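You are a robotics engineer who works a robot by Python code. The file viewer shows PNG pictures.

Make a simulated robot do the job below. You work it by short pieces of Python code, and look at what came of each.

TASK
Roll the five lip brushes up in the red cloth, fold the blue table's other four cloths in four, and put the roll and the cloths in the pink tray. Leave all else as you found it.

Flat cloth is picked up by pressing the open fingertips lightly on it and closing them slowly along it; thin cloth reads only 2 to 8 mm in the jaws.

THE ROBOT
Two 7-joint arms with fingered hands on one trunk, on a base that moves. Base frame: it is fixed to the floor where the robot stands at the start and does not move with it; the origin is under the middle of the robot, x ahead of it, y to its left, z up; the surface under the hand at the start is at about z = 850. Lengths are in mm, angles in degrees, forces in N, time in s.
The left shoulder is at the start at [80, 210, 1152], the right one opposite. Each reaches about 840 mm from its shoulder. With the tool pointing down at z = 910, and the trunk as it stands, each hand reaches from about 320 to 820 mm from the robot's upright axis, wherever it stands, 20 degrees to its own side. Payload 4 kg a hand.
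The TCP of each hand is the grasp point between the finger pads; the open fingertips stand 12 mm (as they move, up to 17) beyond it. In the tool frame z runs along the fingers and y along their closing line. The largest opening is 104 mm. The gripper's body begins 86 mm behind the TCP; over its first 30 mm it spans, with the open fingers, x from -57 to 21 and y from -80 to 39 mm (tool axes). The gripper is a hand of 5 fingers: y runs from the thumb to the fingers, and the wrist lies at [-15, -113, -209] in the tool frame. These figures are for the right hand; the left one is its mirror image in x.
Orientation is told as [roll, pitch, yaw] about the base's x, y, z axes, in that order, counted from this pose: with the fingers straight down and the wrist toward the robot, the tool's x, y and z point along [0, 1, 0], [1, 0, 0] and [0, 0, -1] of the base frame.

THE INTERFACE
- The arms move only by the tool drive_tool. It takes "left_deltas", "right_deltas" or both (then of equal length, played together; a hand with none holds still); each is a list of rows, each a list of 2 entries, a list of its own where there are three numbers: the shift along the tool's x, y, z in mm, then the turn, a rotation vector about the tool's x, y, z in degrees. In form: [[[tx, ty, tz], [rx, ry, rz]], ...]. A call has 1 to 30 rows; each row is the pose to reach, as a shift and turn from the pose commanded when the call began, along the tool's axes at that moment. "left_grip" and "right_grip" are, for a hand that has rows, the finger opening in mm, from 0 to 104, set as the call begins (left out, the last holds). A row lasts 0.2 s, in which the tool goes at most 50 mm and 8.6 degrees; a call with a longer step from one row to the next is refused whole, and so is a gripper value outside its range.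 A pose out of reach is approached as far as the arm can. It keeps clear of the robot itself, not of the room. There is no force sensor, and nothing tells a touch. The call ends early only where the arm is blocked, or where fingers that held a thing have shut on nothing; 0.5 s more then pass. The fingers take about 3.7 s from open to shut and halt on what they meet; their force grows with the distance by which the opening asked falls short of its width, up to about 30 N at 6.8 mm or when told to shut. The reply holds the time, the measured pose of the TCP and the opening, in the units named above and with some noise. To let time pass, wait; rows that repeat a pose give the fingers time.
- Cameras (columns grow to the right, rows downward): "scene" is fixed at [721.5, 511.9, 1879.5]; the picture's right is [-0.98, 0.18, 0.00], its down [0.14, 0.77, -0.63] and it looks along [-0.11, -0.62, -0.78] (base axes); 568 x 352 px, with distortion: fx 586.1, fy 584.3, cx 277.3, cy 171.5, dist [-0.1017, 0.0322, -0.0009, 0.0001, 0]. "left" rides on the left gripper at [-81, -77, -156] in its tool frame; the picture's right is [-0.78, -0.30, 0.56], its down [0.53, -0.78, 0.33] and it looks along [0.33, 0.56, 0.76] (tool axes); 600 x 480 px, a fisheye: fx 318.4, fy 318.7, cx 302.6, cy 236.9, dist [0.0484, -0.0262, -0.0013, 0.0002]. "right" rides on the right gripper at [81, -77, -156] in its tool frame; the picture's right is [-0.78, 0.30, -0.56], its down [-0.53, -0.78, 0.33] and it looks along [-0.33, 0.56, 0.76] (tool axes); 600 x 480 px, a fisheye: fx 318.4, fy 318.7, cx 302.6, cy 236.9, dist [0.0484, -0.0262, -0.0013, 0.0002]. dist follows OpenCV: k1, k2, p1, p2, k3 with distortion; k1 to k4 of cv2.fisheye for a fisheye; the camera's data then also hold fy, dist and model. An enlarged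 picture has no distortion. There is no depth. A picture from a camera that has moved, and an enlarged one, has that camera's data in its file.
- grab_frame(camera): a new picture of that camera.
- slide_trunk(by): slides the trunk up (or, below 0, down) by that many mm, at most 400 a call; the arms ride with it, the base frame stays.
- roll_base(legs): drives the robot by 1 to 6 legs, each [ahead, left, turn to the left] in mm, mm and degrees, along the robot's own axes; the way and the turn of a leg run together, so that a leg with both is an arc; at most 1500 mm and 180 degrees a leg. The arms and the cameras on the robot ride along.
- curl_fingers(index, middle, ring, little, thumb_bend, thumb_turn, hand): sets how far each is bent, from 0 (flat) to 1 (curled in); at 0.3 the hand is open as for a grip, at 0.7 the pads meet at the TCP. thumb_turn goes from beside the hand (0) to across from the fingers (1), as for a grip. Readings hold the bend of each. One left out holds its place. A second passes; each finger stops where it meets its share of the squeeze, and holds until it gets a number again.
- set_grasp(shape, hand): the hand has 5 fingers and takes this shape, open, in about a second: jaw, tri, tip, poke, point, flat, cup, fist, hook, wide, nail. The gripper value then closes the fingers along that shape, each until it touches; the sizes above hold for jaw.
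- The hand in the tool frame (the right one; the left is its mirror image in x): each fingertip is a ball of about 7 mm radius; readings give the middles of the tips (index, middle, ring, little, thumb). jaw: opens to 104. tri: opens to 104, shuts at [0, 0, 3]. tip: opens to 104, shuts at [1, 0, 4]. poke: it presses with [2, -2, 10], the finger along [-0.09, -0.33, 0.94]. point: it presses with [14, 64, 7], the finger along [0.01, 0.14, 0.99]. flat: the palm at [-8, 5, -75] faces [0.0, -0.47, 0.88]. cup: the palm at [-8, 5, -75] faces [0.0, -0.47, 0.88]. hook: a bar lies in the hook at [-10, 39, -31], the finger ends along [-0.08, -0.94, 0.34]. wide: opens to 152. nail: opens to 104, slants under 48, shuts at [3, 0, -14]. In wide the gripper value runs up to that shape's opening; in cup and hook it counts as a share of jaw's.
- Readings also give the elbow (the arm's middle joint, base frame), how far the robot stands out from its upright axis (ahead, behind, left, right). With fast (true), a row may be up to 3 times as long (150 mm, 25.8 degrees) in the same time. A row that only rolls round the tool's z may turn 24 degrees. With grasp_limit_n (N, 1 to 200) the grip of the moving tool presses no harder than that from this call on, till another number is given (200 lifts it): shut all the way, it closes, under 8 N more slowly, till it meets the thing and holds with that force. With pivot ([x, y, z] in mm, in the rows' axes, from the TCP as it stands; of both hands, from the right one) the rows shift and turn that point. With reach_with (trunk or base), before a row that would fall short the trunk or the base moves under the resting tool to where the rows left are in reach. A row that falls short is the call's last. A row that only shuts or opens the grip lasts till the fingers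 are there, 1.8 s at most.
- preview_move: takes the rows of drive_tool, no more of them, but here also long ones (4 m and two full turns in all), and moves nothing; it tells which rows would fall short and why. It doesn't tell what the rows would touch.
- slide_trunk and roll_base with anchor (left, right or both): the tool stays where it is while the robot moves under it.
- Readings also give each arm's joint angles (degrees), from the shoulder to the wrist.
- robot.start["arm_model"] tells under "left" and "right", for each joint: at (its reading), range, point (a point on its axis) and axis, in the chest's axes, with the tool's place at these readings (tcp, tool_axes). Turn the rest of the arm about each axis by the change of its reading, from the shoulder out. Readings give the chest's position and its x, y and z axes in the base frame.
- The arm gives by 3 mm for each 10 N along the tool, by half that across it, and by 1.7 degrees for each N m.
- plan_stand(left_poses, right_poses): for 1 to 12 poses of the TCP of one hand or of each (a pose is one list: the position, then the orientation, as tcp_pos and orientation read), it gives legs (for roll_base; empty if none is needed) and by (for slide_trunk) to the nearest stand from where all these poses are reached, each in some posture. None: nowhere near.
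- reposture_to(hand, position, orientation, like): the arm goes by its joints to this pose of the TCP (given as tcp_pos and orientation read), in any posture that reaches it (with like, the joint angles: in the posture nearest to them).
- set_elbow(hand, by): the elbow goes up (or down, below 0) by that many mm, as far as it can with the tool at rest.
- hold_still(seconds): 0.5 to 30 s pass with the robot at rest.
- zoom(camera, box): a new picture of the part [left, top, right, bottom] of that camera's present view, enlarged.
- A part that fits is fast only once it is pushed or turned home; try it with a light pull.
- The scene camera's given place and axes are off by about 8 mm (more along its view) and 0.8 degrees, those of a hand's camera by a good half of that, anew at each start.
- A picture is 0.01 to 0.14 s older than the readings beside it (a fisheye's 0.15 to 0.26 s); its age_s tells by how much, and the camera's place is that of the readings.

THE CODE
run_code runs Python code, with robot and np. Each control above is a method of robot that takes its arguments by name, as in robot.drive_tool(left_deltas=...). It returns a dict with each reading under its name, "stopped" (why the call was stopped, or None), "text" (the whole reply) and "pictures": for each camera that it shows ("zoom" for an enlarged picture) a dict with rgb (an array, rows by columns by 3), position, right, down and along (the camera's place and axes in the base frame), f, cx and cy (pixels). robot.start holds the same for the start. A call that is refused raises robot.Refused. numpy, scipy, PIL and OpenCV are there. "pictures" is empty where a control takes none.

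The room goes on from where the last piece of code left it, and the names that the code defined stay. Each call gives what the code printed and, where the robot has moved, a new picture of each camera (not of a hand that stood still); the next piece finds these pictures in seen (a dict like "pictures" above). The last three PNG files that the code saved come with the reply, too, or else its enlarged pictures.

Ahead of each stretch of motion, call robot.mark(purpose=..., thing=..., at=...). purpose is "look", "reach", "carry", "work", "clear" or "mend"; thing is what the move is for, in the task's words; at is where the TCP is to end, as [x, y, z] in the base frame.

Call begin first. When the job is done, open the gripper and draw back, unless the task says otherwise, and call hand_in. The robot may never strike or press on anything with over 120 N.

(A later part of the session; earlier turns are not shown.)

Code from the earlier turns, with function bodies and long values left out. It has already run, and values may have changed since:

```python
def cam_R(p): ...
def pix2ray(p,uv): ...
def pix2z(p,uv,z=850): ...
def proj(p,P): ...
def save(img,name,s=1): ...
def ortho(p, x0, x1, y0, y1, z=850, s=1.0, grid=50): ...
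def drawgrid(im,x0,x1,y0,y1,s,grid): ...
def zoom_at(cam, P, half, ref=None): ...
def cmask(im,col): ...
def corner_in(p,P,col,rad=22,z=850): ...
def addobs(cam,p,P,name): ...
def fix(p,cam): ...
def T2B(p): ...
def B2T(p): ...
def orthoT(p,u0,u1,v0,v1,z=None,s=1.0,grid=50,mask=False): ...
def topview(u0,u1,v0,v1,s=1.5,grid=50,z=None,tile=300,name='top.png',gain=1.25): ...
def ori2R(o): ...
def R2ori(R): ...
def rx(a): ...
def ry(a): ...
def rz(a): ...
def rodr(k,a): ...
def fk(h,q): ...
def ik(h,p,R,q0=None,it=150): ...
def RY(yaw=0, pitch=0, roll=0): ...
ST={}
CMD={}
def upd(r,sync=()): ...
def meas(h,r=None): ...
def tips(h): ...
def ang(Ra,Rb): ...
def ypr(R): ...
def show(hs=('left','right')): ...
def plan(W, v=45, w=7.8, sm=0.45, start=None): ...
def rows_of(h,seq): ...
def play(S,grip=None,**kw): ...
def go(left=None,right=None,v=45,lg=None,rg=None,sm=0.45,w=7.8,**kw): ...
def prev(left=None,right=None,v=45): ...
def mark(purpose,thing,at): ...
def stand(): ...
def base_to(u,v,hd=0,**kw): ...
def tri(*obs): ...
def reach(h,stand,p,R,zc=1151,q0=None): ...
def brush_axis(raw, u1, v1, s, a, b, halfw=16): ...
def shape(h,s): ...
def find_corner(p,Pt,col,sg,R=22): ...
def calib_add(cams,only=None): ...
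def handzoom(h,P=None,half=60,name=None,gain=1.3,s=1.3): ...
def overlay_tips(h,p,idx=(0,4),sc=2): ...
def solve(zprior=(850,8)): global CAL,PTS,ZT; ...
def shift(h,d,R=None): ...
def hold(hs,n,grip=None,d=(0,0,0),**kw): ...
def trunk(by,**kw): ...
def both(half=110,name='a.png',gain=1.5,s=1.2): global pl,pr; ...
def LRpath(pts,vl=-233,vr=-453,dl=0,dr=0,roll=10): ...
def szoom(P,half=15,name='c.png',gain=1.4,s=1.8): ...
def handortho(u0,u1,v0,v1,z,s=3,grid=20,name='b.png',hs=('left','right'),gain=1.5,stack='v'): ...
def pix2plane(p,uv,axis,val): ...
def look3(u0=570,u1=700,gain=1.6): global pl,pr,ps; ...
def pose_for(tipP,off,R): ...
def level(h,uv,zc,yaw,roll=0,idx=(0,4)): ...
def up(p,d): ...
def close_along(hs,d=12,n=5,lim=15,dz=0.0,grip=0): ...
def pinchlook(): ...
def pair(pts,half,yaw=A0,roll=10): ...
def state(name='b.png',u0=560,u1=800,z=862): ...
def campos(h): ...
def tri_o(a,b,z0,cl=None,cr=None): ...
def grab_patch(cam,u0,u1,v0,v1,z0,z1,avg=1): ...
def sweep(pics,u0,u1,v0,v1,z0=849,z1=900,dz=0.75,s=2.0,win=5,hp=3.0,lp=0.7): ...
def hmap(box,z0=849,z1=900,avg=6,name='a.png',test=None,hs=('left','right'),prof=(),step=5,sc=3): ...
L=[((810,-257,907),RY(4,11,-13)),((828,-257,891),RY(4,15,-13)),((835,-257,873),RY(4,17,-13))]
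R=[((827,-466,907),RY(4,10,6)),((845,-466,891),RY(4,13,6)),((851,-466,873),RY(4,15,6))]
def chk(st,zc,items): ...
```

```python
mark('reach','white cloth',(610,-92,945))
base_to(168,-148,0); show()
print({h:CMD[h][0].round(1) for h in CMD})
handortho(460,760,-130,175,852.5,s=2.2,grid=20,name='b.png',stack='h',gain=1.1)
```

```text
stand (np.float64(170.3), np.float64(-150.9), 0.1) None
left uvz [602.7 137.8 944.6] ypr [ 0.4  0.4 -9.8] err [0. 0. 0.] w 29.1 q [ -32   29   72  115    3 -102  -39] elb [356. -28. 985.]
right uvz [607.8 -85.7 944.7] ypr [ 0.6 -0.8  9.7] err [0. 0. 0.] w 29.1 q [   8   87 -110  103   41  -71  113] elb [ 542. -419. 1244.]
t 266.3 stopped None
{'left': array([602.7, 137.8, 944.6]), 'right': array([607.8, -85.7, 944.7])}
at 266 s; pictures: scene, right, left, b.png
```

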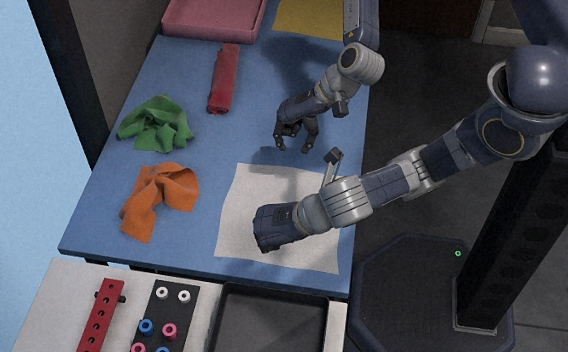

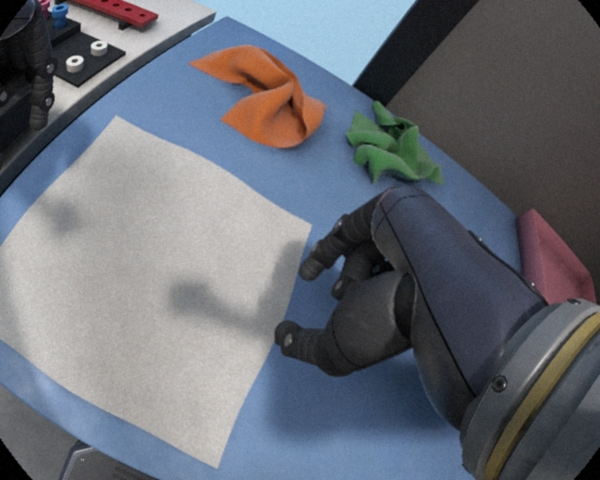

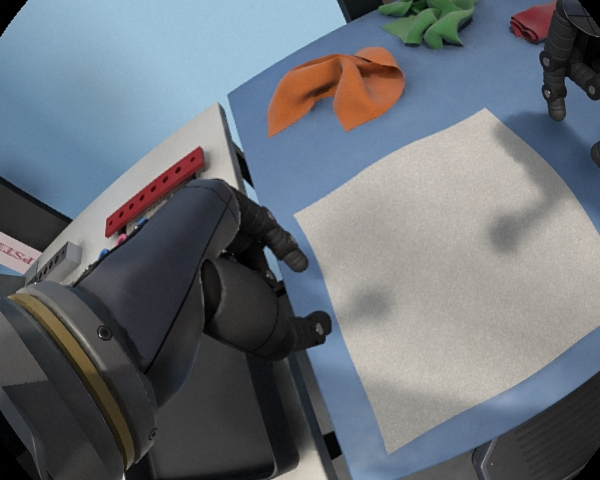

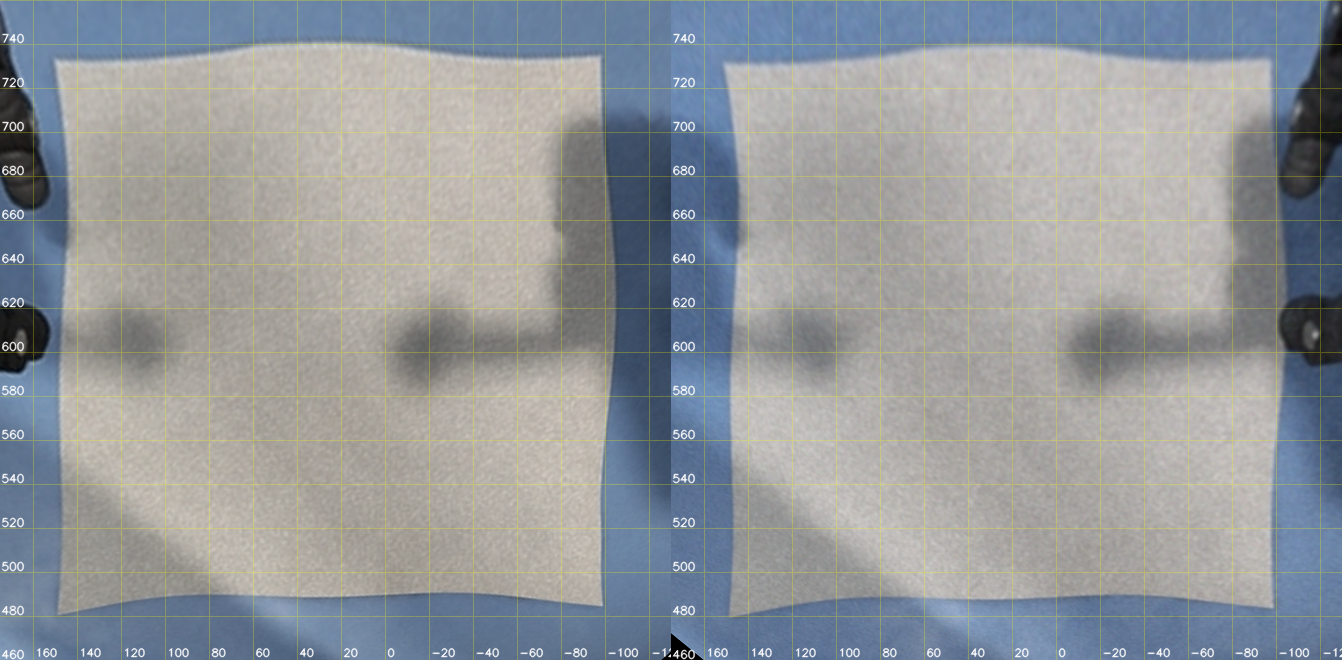

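```python
a=(np.array([607,132,858.7]),RY(0.5,0.5,-10)); b=(np.array([609.5,-89,858.7]),RY(0.5,-1,10))
mark('reach','white cloth',b[0])
go([up(a,22),up(a,7),a],[up(b,22),up(b,7),b],v=[30,12,4],grasp_limit_n=5); show(); print(tips('left')[[0,4]].round(1),tips('right')[[0,4]].round(1))
close_along(['left','right'],d=12,n=5,lim=12,dz=0.3); show(); print(tips('left')[[0,4]].round(1),tips('right')[[0,4]].round(1))
pinchlook()
```

```text
left uvz [607.  130.5 862.5] ypr [ 0.4  0.1 -9.7] err [-0.  -1.5  3.8] w 29.4 q [-48  16  86 106  13 -83 -36] elb [288. -14. 962.]
right uvz [608.6 -90.  862.6] ypr [ 0.7 -0.8  9.9] err [-0.9 -1.   3.9] w 29.4 q [   7   77 -119   95   30  -65  118] elb [ 539. -410. 1194.]
t 268.0 stopped None
[[628.8 129.9 859. ]
 [583.6 130.6 859.5]] [[630.4 -88.7 859.4]
 [587.3 -89.7 859.7]]
left uvz [618.6 130.4 862.8] ypr [ 0.4  0.3 -9.7] err [-0.4 -1.7  3.8] w 0.0 q [-44  20  82 104  10 -84 -37] elb [304. -19. 966.]
right uvz [620.7 -89.9 862.7] ypr [ 0.8 -1.1 10.1] err [-0.8 -1.   3.7] w 0.0 q [   7   77 -118   93   30  -63  116] elb [ 538. -412. 1194.]
t 269.7 stopped None
[[622.6 127.4 858.9]
 [608.6 129.2 859.3]] [[622.6 -86.4 859.4]
 [608.9 -88.2 859.6]]
at 270 s; pictures: scene, right, left, a.png, b.png
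```

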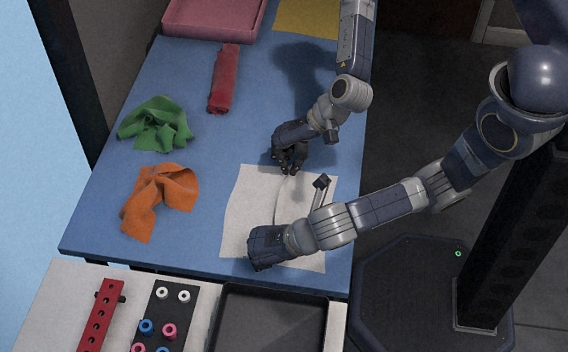

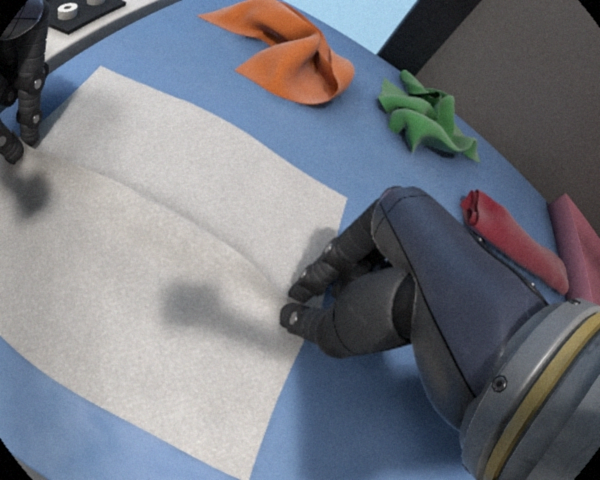

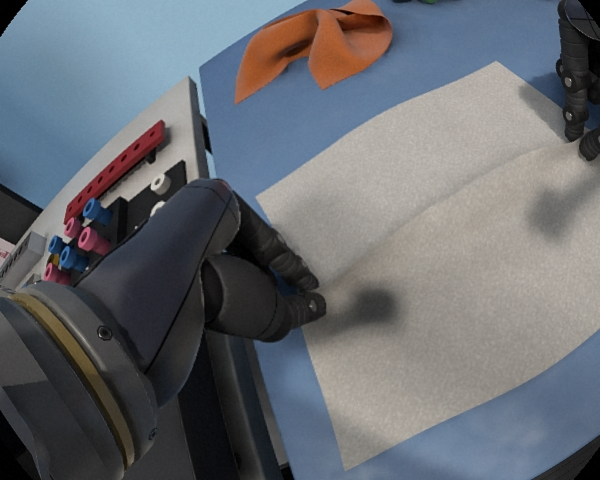

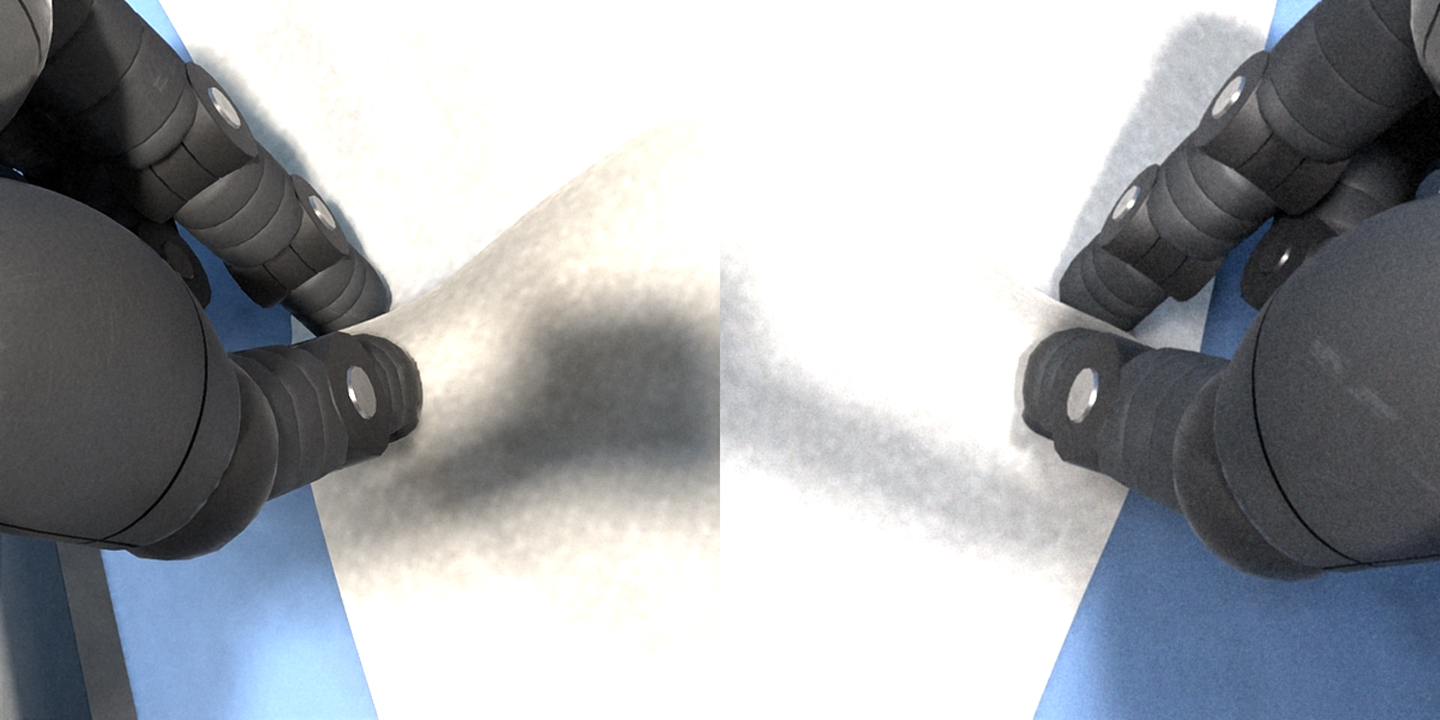

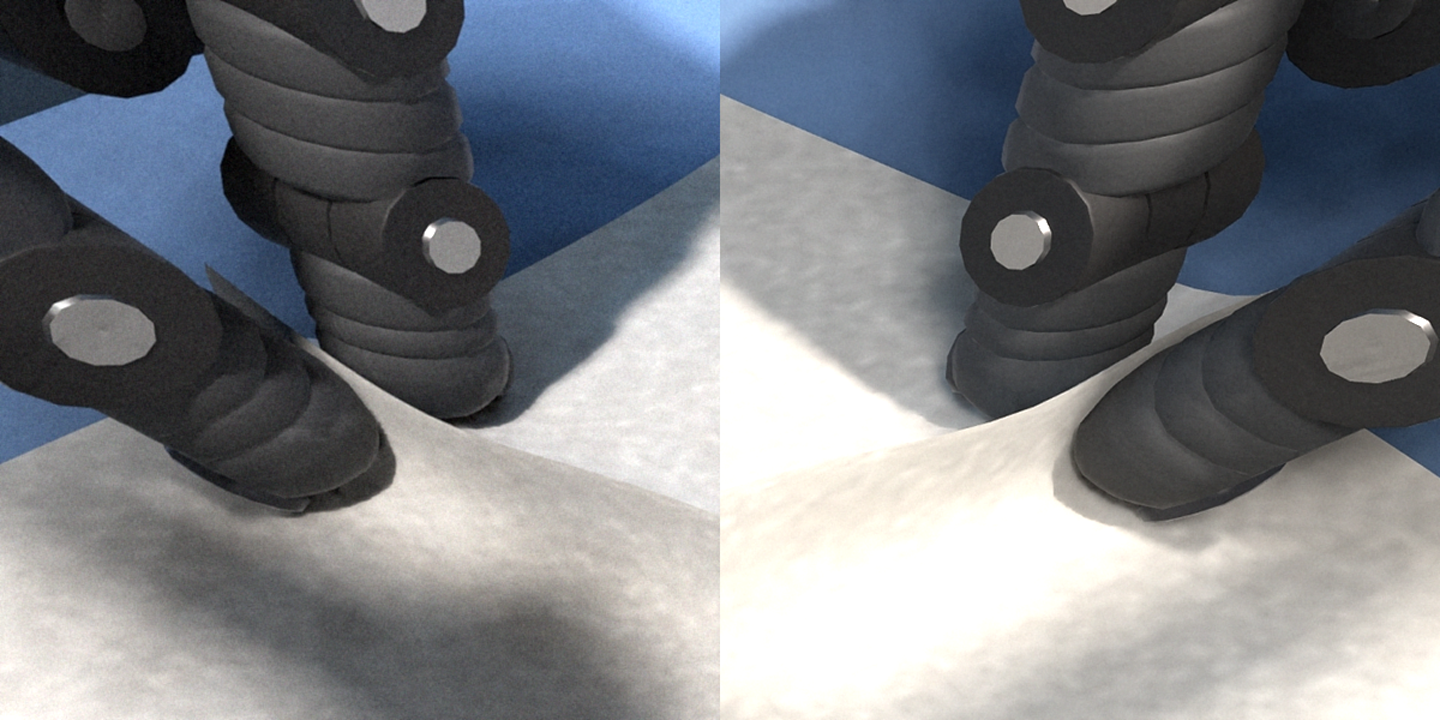

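```python
def pair(u,z,p,vl,vr,roll=10,yaw=0):
    return ((u,vl,z),RY(yaw,p,-roll)),((u,vr,z),RY(yaw,p-1,roll))
def go2(W,**kw):
    return go([w[0] for w in W],[w[1] for w in W],**kw)
mark('work','fold the white cloth in half',(745,-105,988))
go2([pair(624,885,0,132,-90),pair(655,950,-4,128,-95),pair(705,984,-12,121,-102),pair(742,988,-20,118,-105)],v=[14,20,20,16]); show()
szoom([(680,130,850),(800,130,850),(680,-120,850),(800,-120,1000)],10,'c.png',gain=1.1)
handortho(640,840,-150,160,870,s=2,grid=20,name='b.png',stack='h',gain=1.1)
```

```text
left uvz [741.9 116.5 988.2] ypr [ -0.1 -19.9 -10.2] err [-0.1 -1.5  0.2] w 0.0 q [-30  38  67 101   9 -79 -42] elb [ 395.  -44. 1010.]
right uvz [ 742.6 -106.8  988.2] ypr [ -0.1 -21.1  10.1] err [ 0.6 -1.8  0.2] w 0.0 q [  11   90 -114   92   23  -63  114] elb [ 539. -433. 1258.]
t 272.7 stopped None
at 274 s; pictures: scene, right, left, c.png, b.png
```

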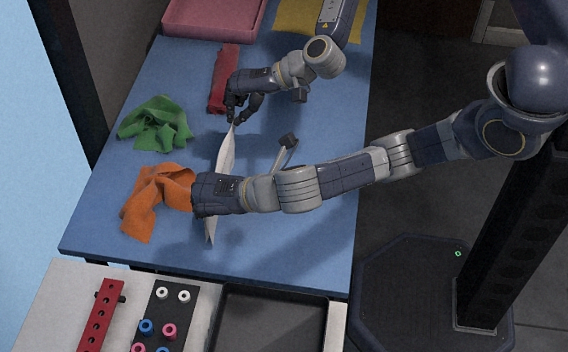

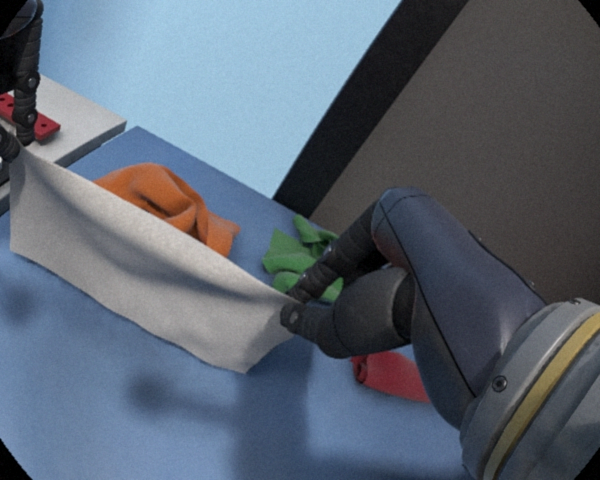

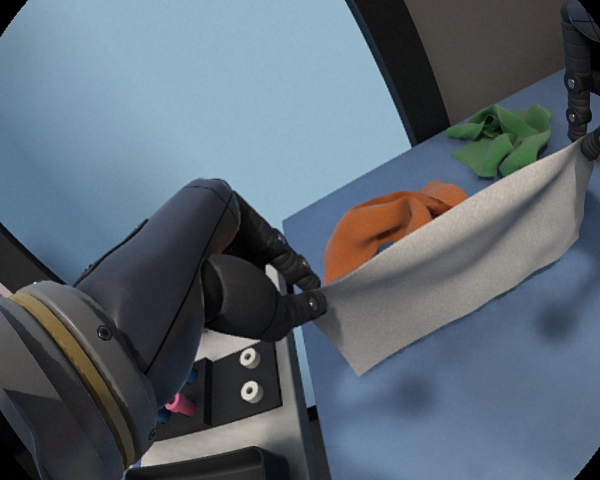

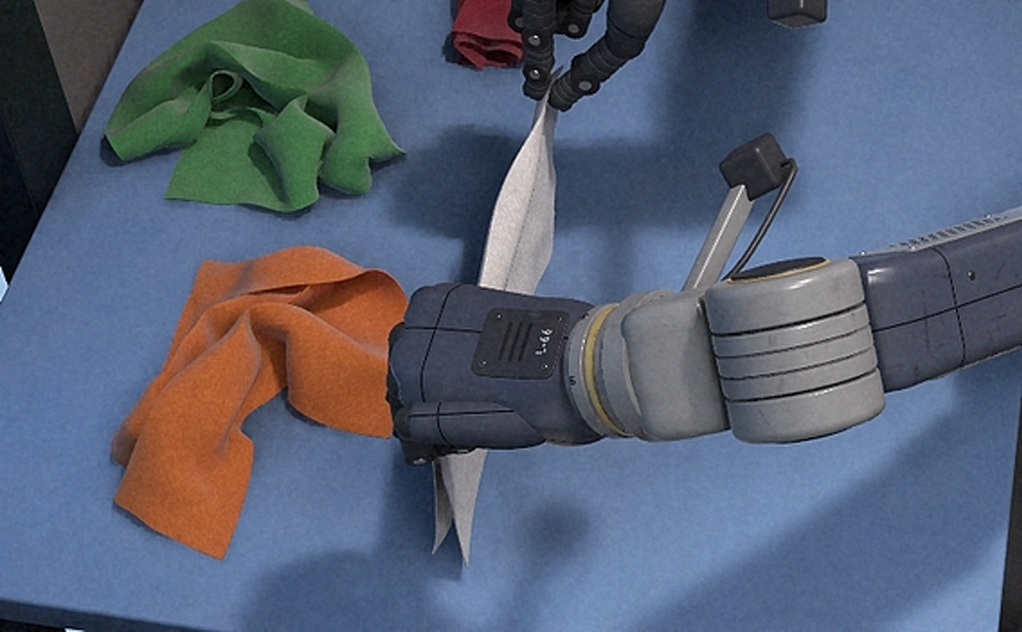

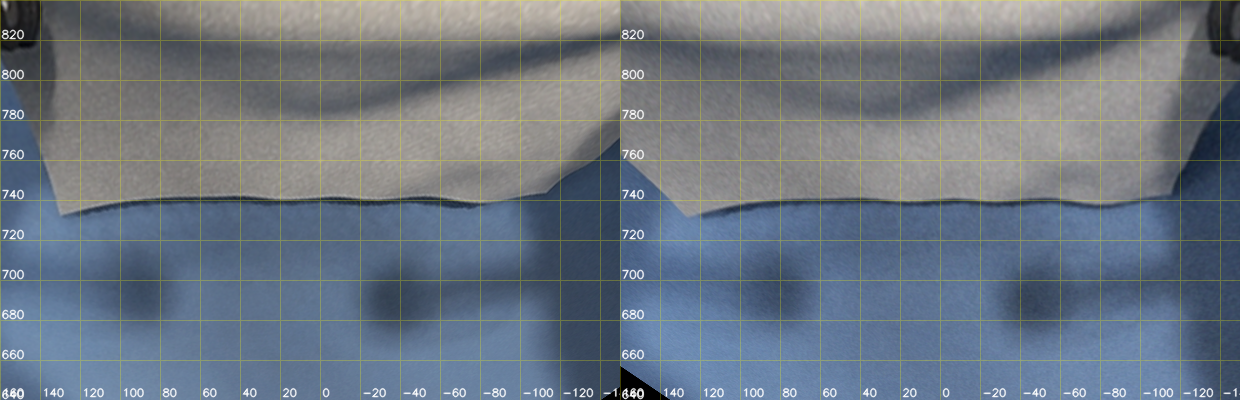

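```python
W=[pair(712,984,-26,118,-105),pair(680,962,-30,118,-105),pair(645,925,-30,118,-105),pair(612,893,-30,118,-105),pair(594,876,-30,118,-105)]
prev([w[0] for w in W],[w[1] for w in W])
mark('work','fold the white cloth in half',W[-1][1][0])
go2(W,v=[18,18,16,14,10]); show()
szoom([(560,150,850),(760,150,850),(560,-140,850),(760,-140,900)],10,'c.png',gain=1.1)
handortho(560,760,-150,160,856,s=2.2,grid=20,name='b.png',stack='h',gain=1.1)
```

```text
every row is in reach
left fingertips at the last pose, as now bent (base frame): [[602.0, -98.0, 876.0], [576.0, -66.0, 925.0], [578.0, -47.0, 927.0], [581.0, -35.0, 929.0], [591.0, -92.0, 868.0]]
right fingertips at the last pose, as now bent (base frame): [[526.0, -302.0, 874.0], [487.0, -310.0, 923.0], [477.0, -325.0, 926.0], [470.0, -336.0, 927.0], [515.0, -299.0, 867.0]]
left uvz [593.9 116.4 876.3] ypr [ -0.  -29.9 -10. ] err [-0.1 -1.6  0.3] w 0.0 q [-81  30 141 110  49 -71 -78] elb [ 261. -104. 1001.]
right uvz [ 594.  -105.9  876.2] ypr [  0.  -31.   10.2] err [ 0.  -0.9  0.2] w 0.0 q [   1   67 -132  100   -7  -94  137] elb [ 528. -377. 1145.]
t 277.2 stopped None
at 277 s; pictures: scene, right, left, c.png, b.png
```

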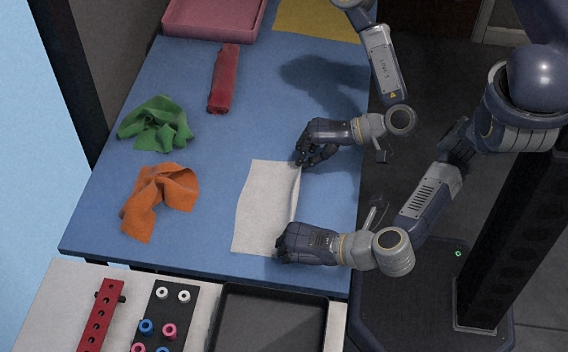

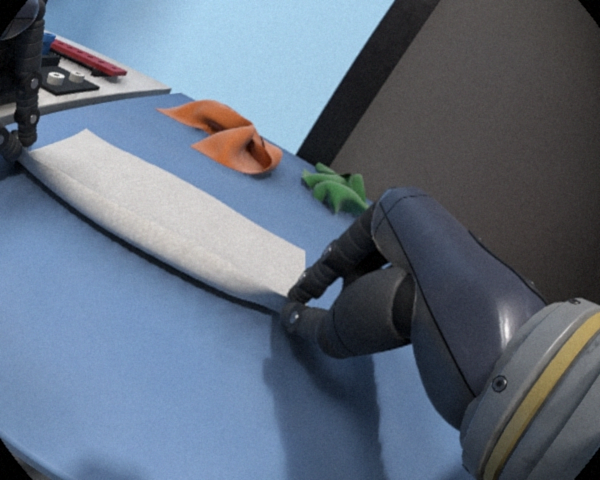

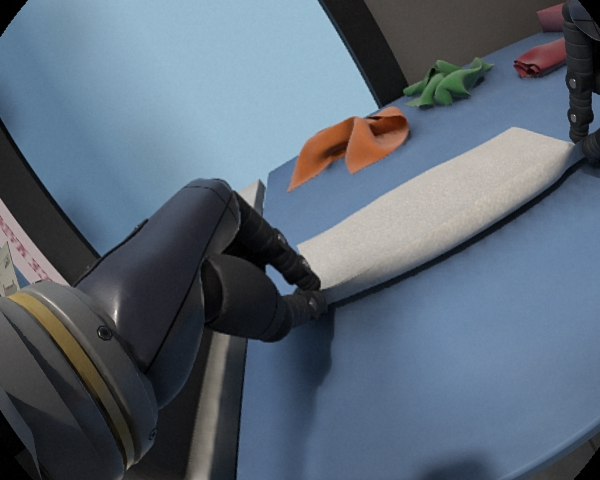

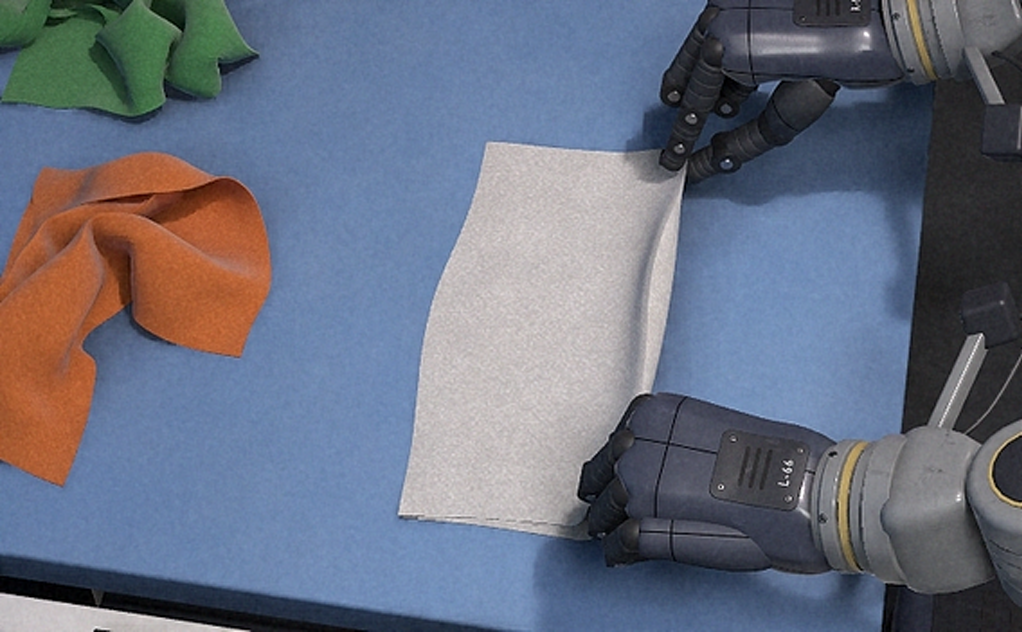

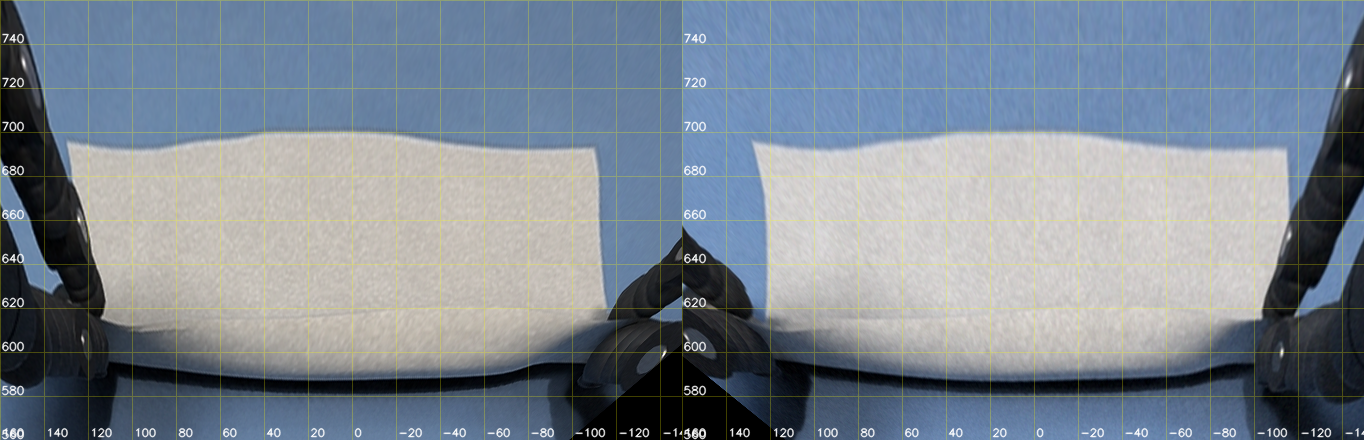

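```python
mark('clear','white cloth',(560,-105,900))
hold(['left','right'],4,30,d=(-12,0,3),grasp_limit_n=200)
L=[shift('left',(-16,0,14)),((540,125,940),RY(-8,-22,-8)),((500,135,975),RY(-15,-16,-6)),((485,140,985),RY(-20,-14,-5))]
R=[shift('right',(-16,0,14)),((570,-90,930),RY(22,-20,7)),((610,-40,940),RY(60,-8,3)),((640,5,925),RY(90,-1,0))]
prev(L,R)
mark('reach','white cloth',R[-1][0])
go(L,R,v=[14,30,35,30]); show()
topview(540,760,-160,180,s=3,grid=20,name='top.png',gain=1.1)
handortho(560,740,-150,160,855,s=2.2,grid=20,name='b.png',stack='h',gain=1.1)
```

```text
every row is in reach
left fingertips at the last pose, as now bent (base frame): [[520.0, -50.0, 987.0], [499.0, -16.0, 1029.0], [507.0, 0.0, 1035.0], [513.0, 10.0, 1041.0], [487.0, -22.0, 977.0]]
right fingertips at the last pose, as now bent (base frame): [[609.0, -194.0, 922.0], [609.0, -223.0, 973.0], [623.0, -231.0, 980.0], [633.0, -236.0, 987.0], [595.0, -237.0, 922.0]]
left uvz [485.  139.5 985.7] ypr [-20.  -13.8  -5.2] err [ 0.  -0.5  0.7] w 31.5 q [ -64    2  124  132   55 -112  -48] elb [241.  36. 951.]
right uvz [640.2   4.3 925.4] ypr [89.9 -1.1  0.2] err [ 0.2 -0.7  0.4] w 30.0 q [ -12  102 -144   64    2   28  105] elb [ 534. -308. 1329.]
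t 282.0 stopped None
at 282 s; pictures: scene, right, left, top.png, b.png
```

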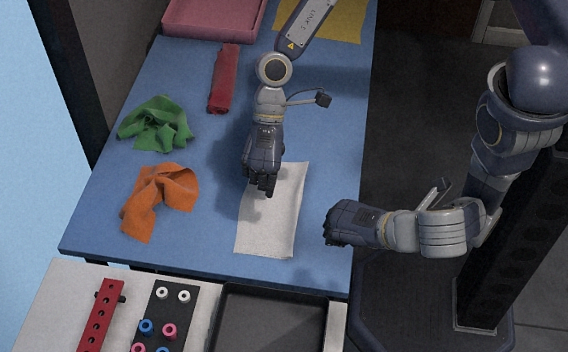

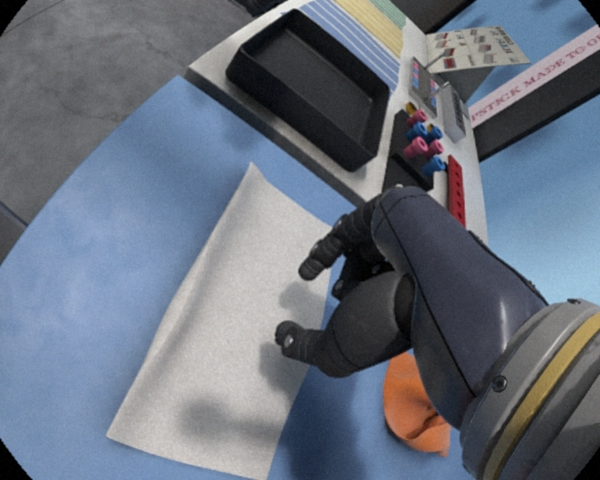

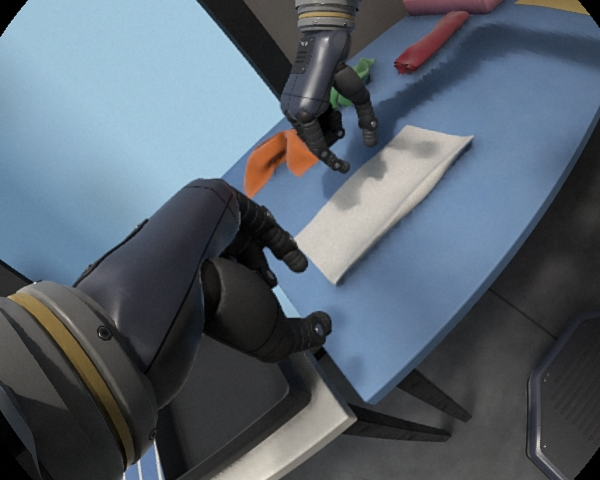

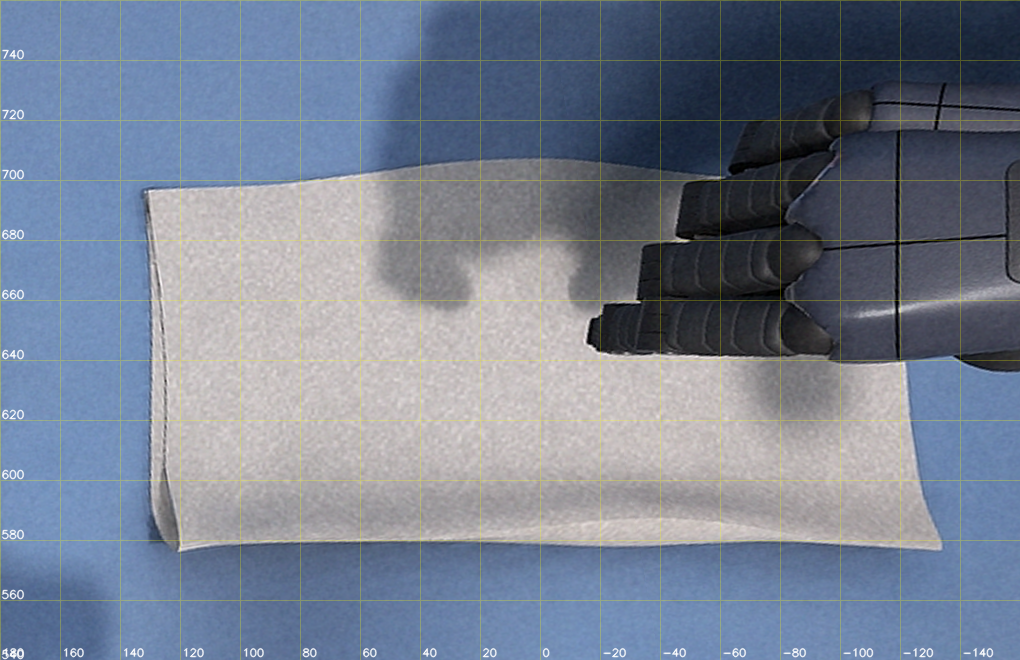

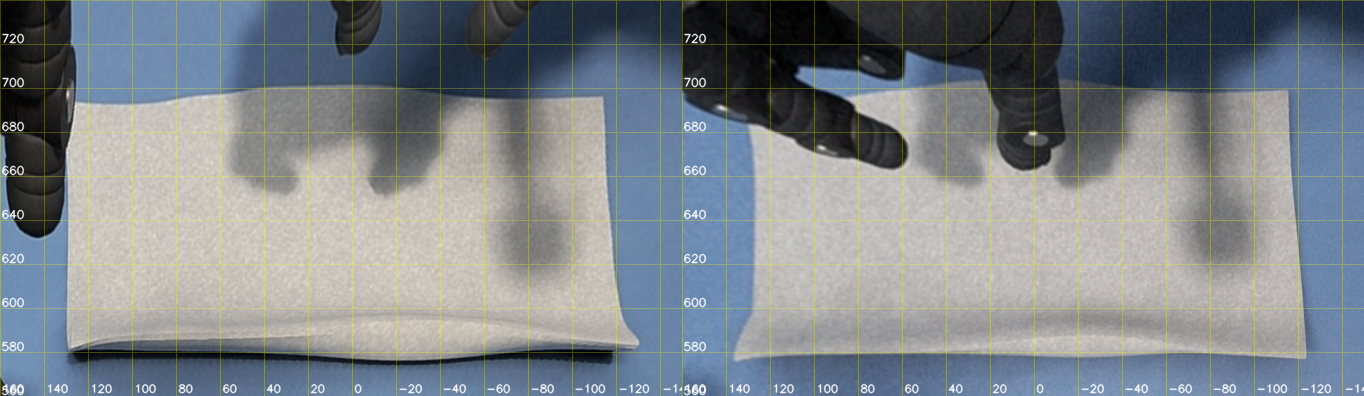

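```python
b=(np.array([640,6.5,860.2]),RY(90,-1,0))
mark('reach','white cloth',b[0])
go(right=[up(b,22),up(b,8)],v=[22,10],rg=38,grasp_limit_n=200)
go(right=[b],v=4,grasp_limit_n=5); show(['right']); print(tips('right')[[0,4]].round(1))
close_along(['right'],d=12,n=7,lim=10,dz=0.5); show(['right']); print(tips('right')[[0,4]].round(1))
handzoom('right',[(570,60,850),(710,60,850),(570,-40,850),(710,-40,880)],5,'a.png',gain=1.0)
handzoom('left',[(570,70,850),(710,70,850),(570,-40,850),(710,-40,880)],5,'b.png',gain=1.0)
```

```text
right uvz [640.4   5.7 863. ] ypr [89.8 -1.   0.2] err [ 0.4 -0.8  2.8] w 37.6 q [  -9   88 -133   57  -20   27  113] elb [ 546. -324. 1256.]
t 284.3 stopped None
[[640.6  31.4 859.1]
 [640.3 -21.3 859.9]]
right uvz [640.2  17.6 863.9] ypr [89.8 -1.1  0.2] err [ 0.2 -0.9  3.2] w 0.0 q [ -11   88 -133   55  -20   28  114] elb [ 545. -313. 1254.]
t 286.4 stopped None
[[638.7  22.  860.4]
 [641.5  12.1 859.6]]
at 287 s; pictures: scene, right, a.png, b.png
```

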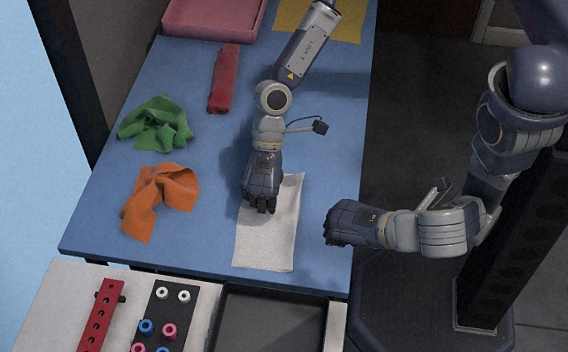

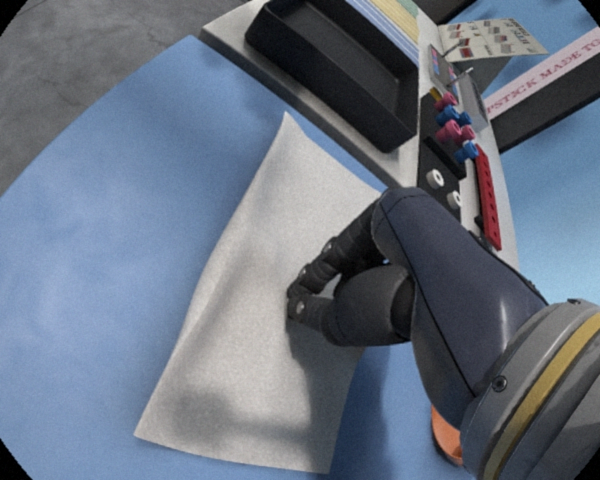

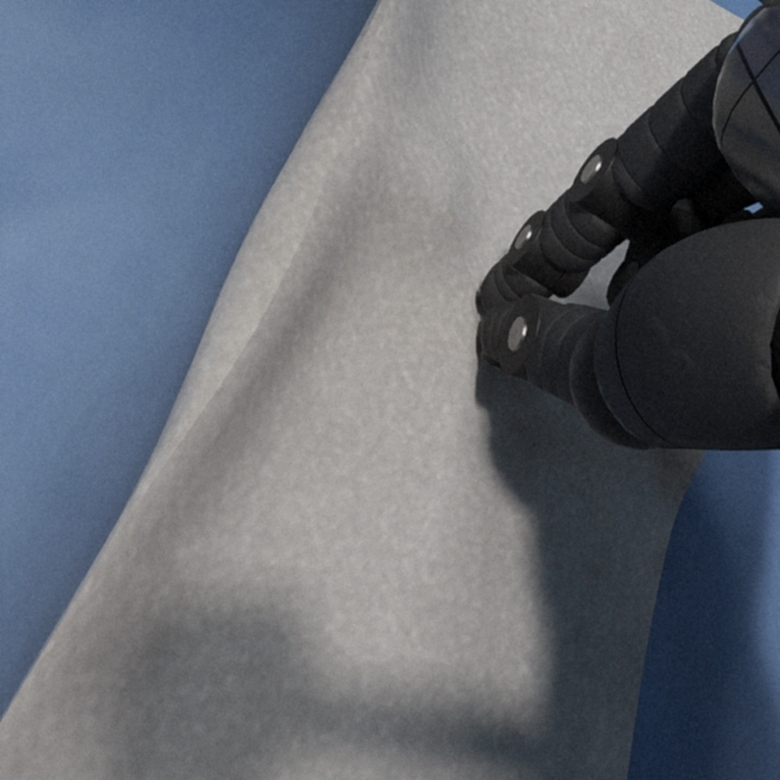

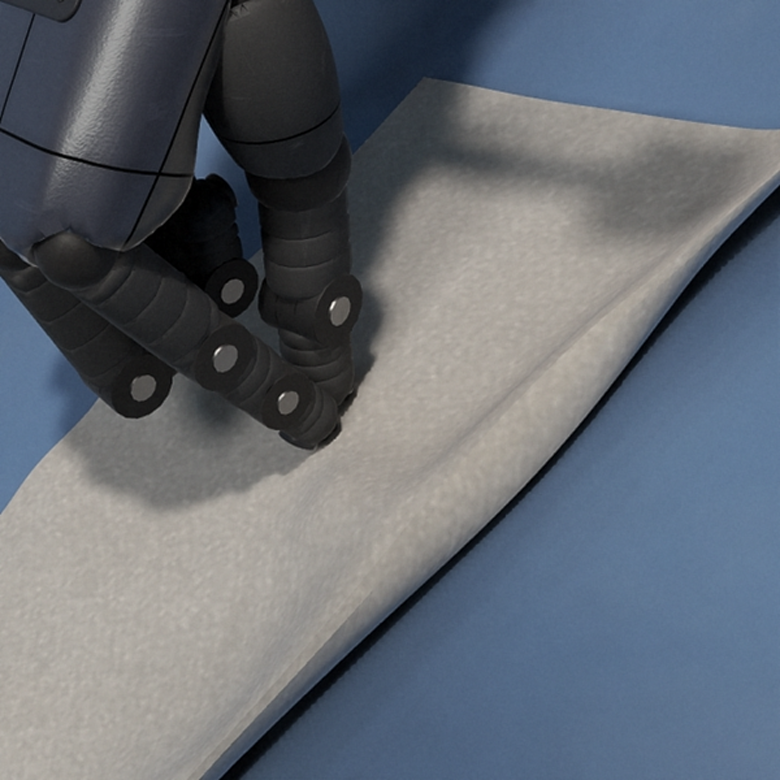

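```python
mark('mend','white cloth',(640,36,860))
go(right=[shift('right',(0,3,10))],v=10,grasp_limit_n=200)
go(right=[((640,36,874),RY(90,0.5,0))],v=2.2,rg=46); show(['right']); free=np.array(ST['right_fingertips'])[[0,4]]; print(free)
topview(540,760,-130,210,s=3,grid=20,name='top.png',gain=1.1)
handortho(560,740,-120,190,854,s=2.2,grid=20,name='b.png',stack='h',gain=1.1)
```

```text
right uvz [639.7  35.5 873.6] ypr [89.9  0.5  0.1] err [-0.3 -0.5 -0.4] w 46.7 q [ -15   89 -133   53  -24   30  120] elb [ 542. -296. 1258.]
t 290.0 stopped None
[[ -0.5  30.2   4.3]
 [ -1.  -30.5   3.5]]
at 290 s; pictures: scene, right, top.png, b.png
```

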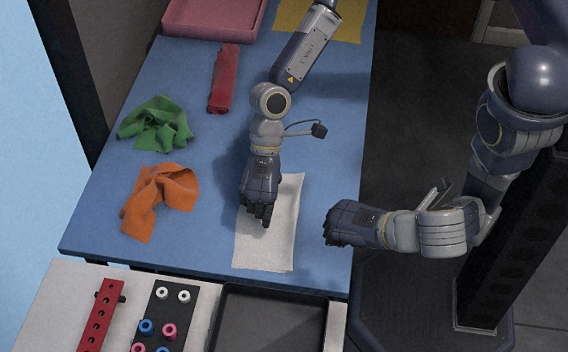

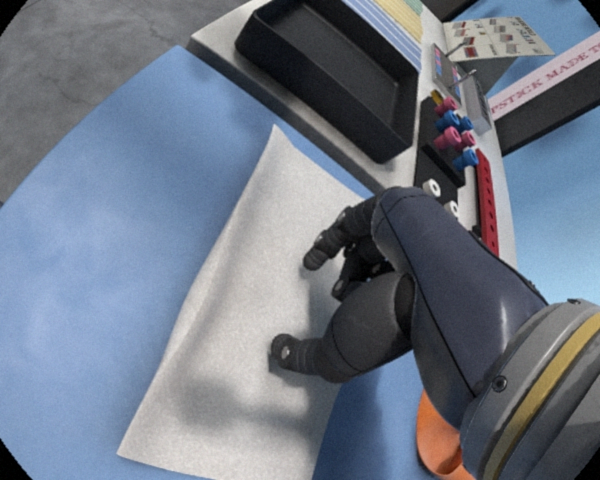

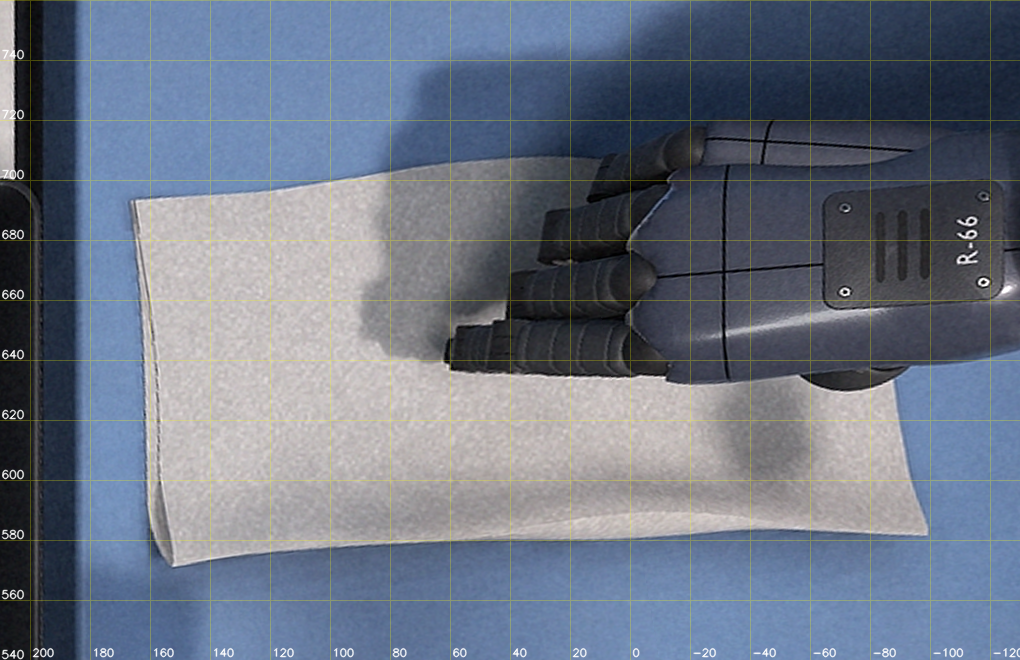

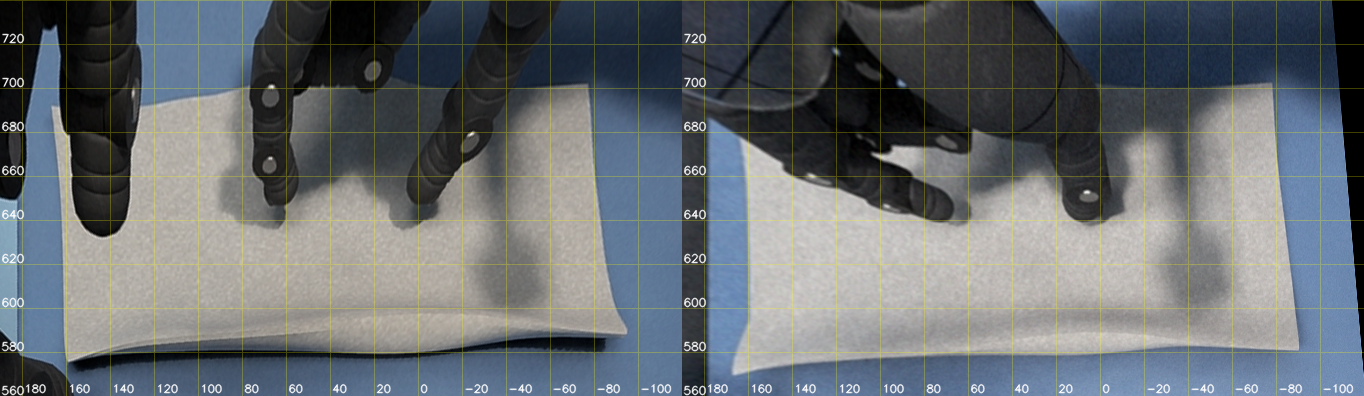

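```python
b=(np.array([640,40,859.8]),RY(92,0,0))
go(right=[up(b,6),b],v=[6,3],grasp_limit_n=5); show(['right']); print(np.array(ST['right_fingertips'])[[0,4]]-free); print(tips('right')[[0,4]].round(1))
p0=handzoom('left',[(625,85,850),(655,85,850),(625,-5,850),(655,-5,875)],2,'a.png',gain=1.1)
close_along(['right'],d=8,n=3,lim=12,dz=0.0,grip=30); show(['right']); print(np.array(ST['right_fingertips'])[[0,4]]); print(tips('right')[[0,4]].round(1))
p0=handzoom('left',[(625,85,850),(655,85,850),(625,-5,850),(655,-5,875)],2,'b.png',gain=1.1)
handortho(560,740,-120,190,854,s=2.2,grid=20,name='c.png',stack='h',gain=1.1)
```

```text
right uvz [640.6  40.  862.6] ypr [91.8  0.2  0. ] err [ 0.6 -0.   2.8] w 47.5 q [ -15   86 -131   49  -24   32  117] elb [ 541. -293. 1242.]
t 291.4 stopped None
[[ 0.   0.   0. ]
 [ 1.7 -0.9 -0.1]]
[[640.1  70.2 858.2]
 [640.8   8.6 859.3]]
right uvz [640.8  47.6 862.6] ypr [91.8  0.  -0.1] err [ 1.  -0.4  2.8] w 34.2 q [ -17   85 -131   47  -24   32  117] elb [ 539. -286. 1240.]
t 292.7 stopped None
[[  0.1  21.2   3.8]
 [  0.6 -24.8   2.7]]
[[640.   68.8 858.8]
 [640.9  22.8 859.9]]
at 293 s; pictures: scene, right, a.png, b.png, c.png
```

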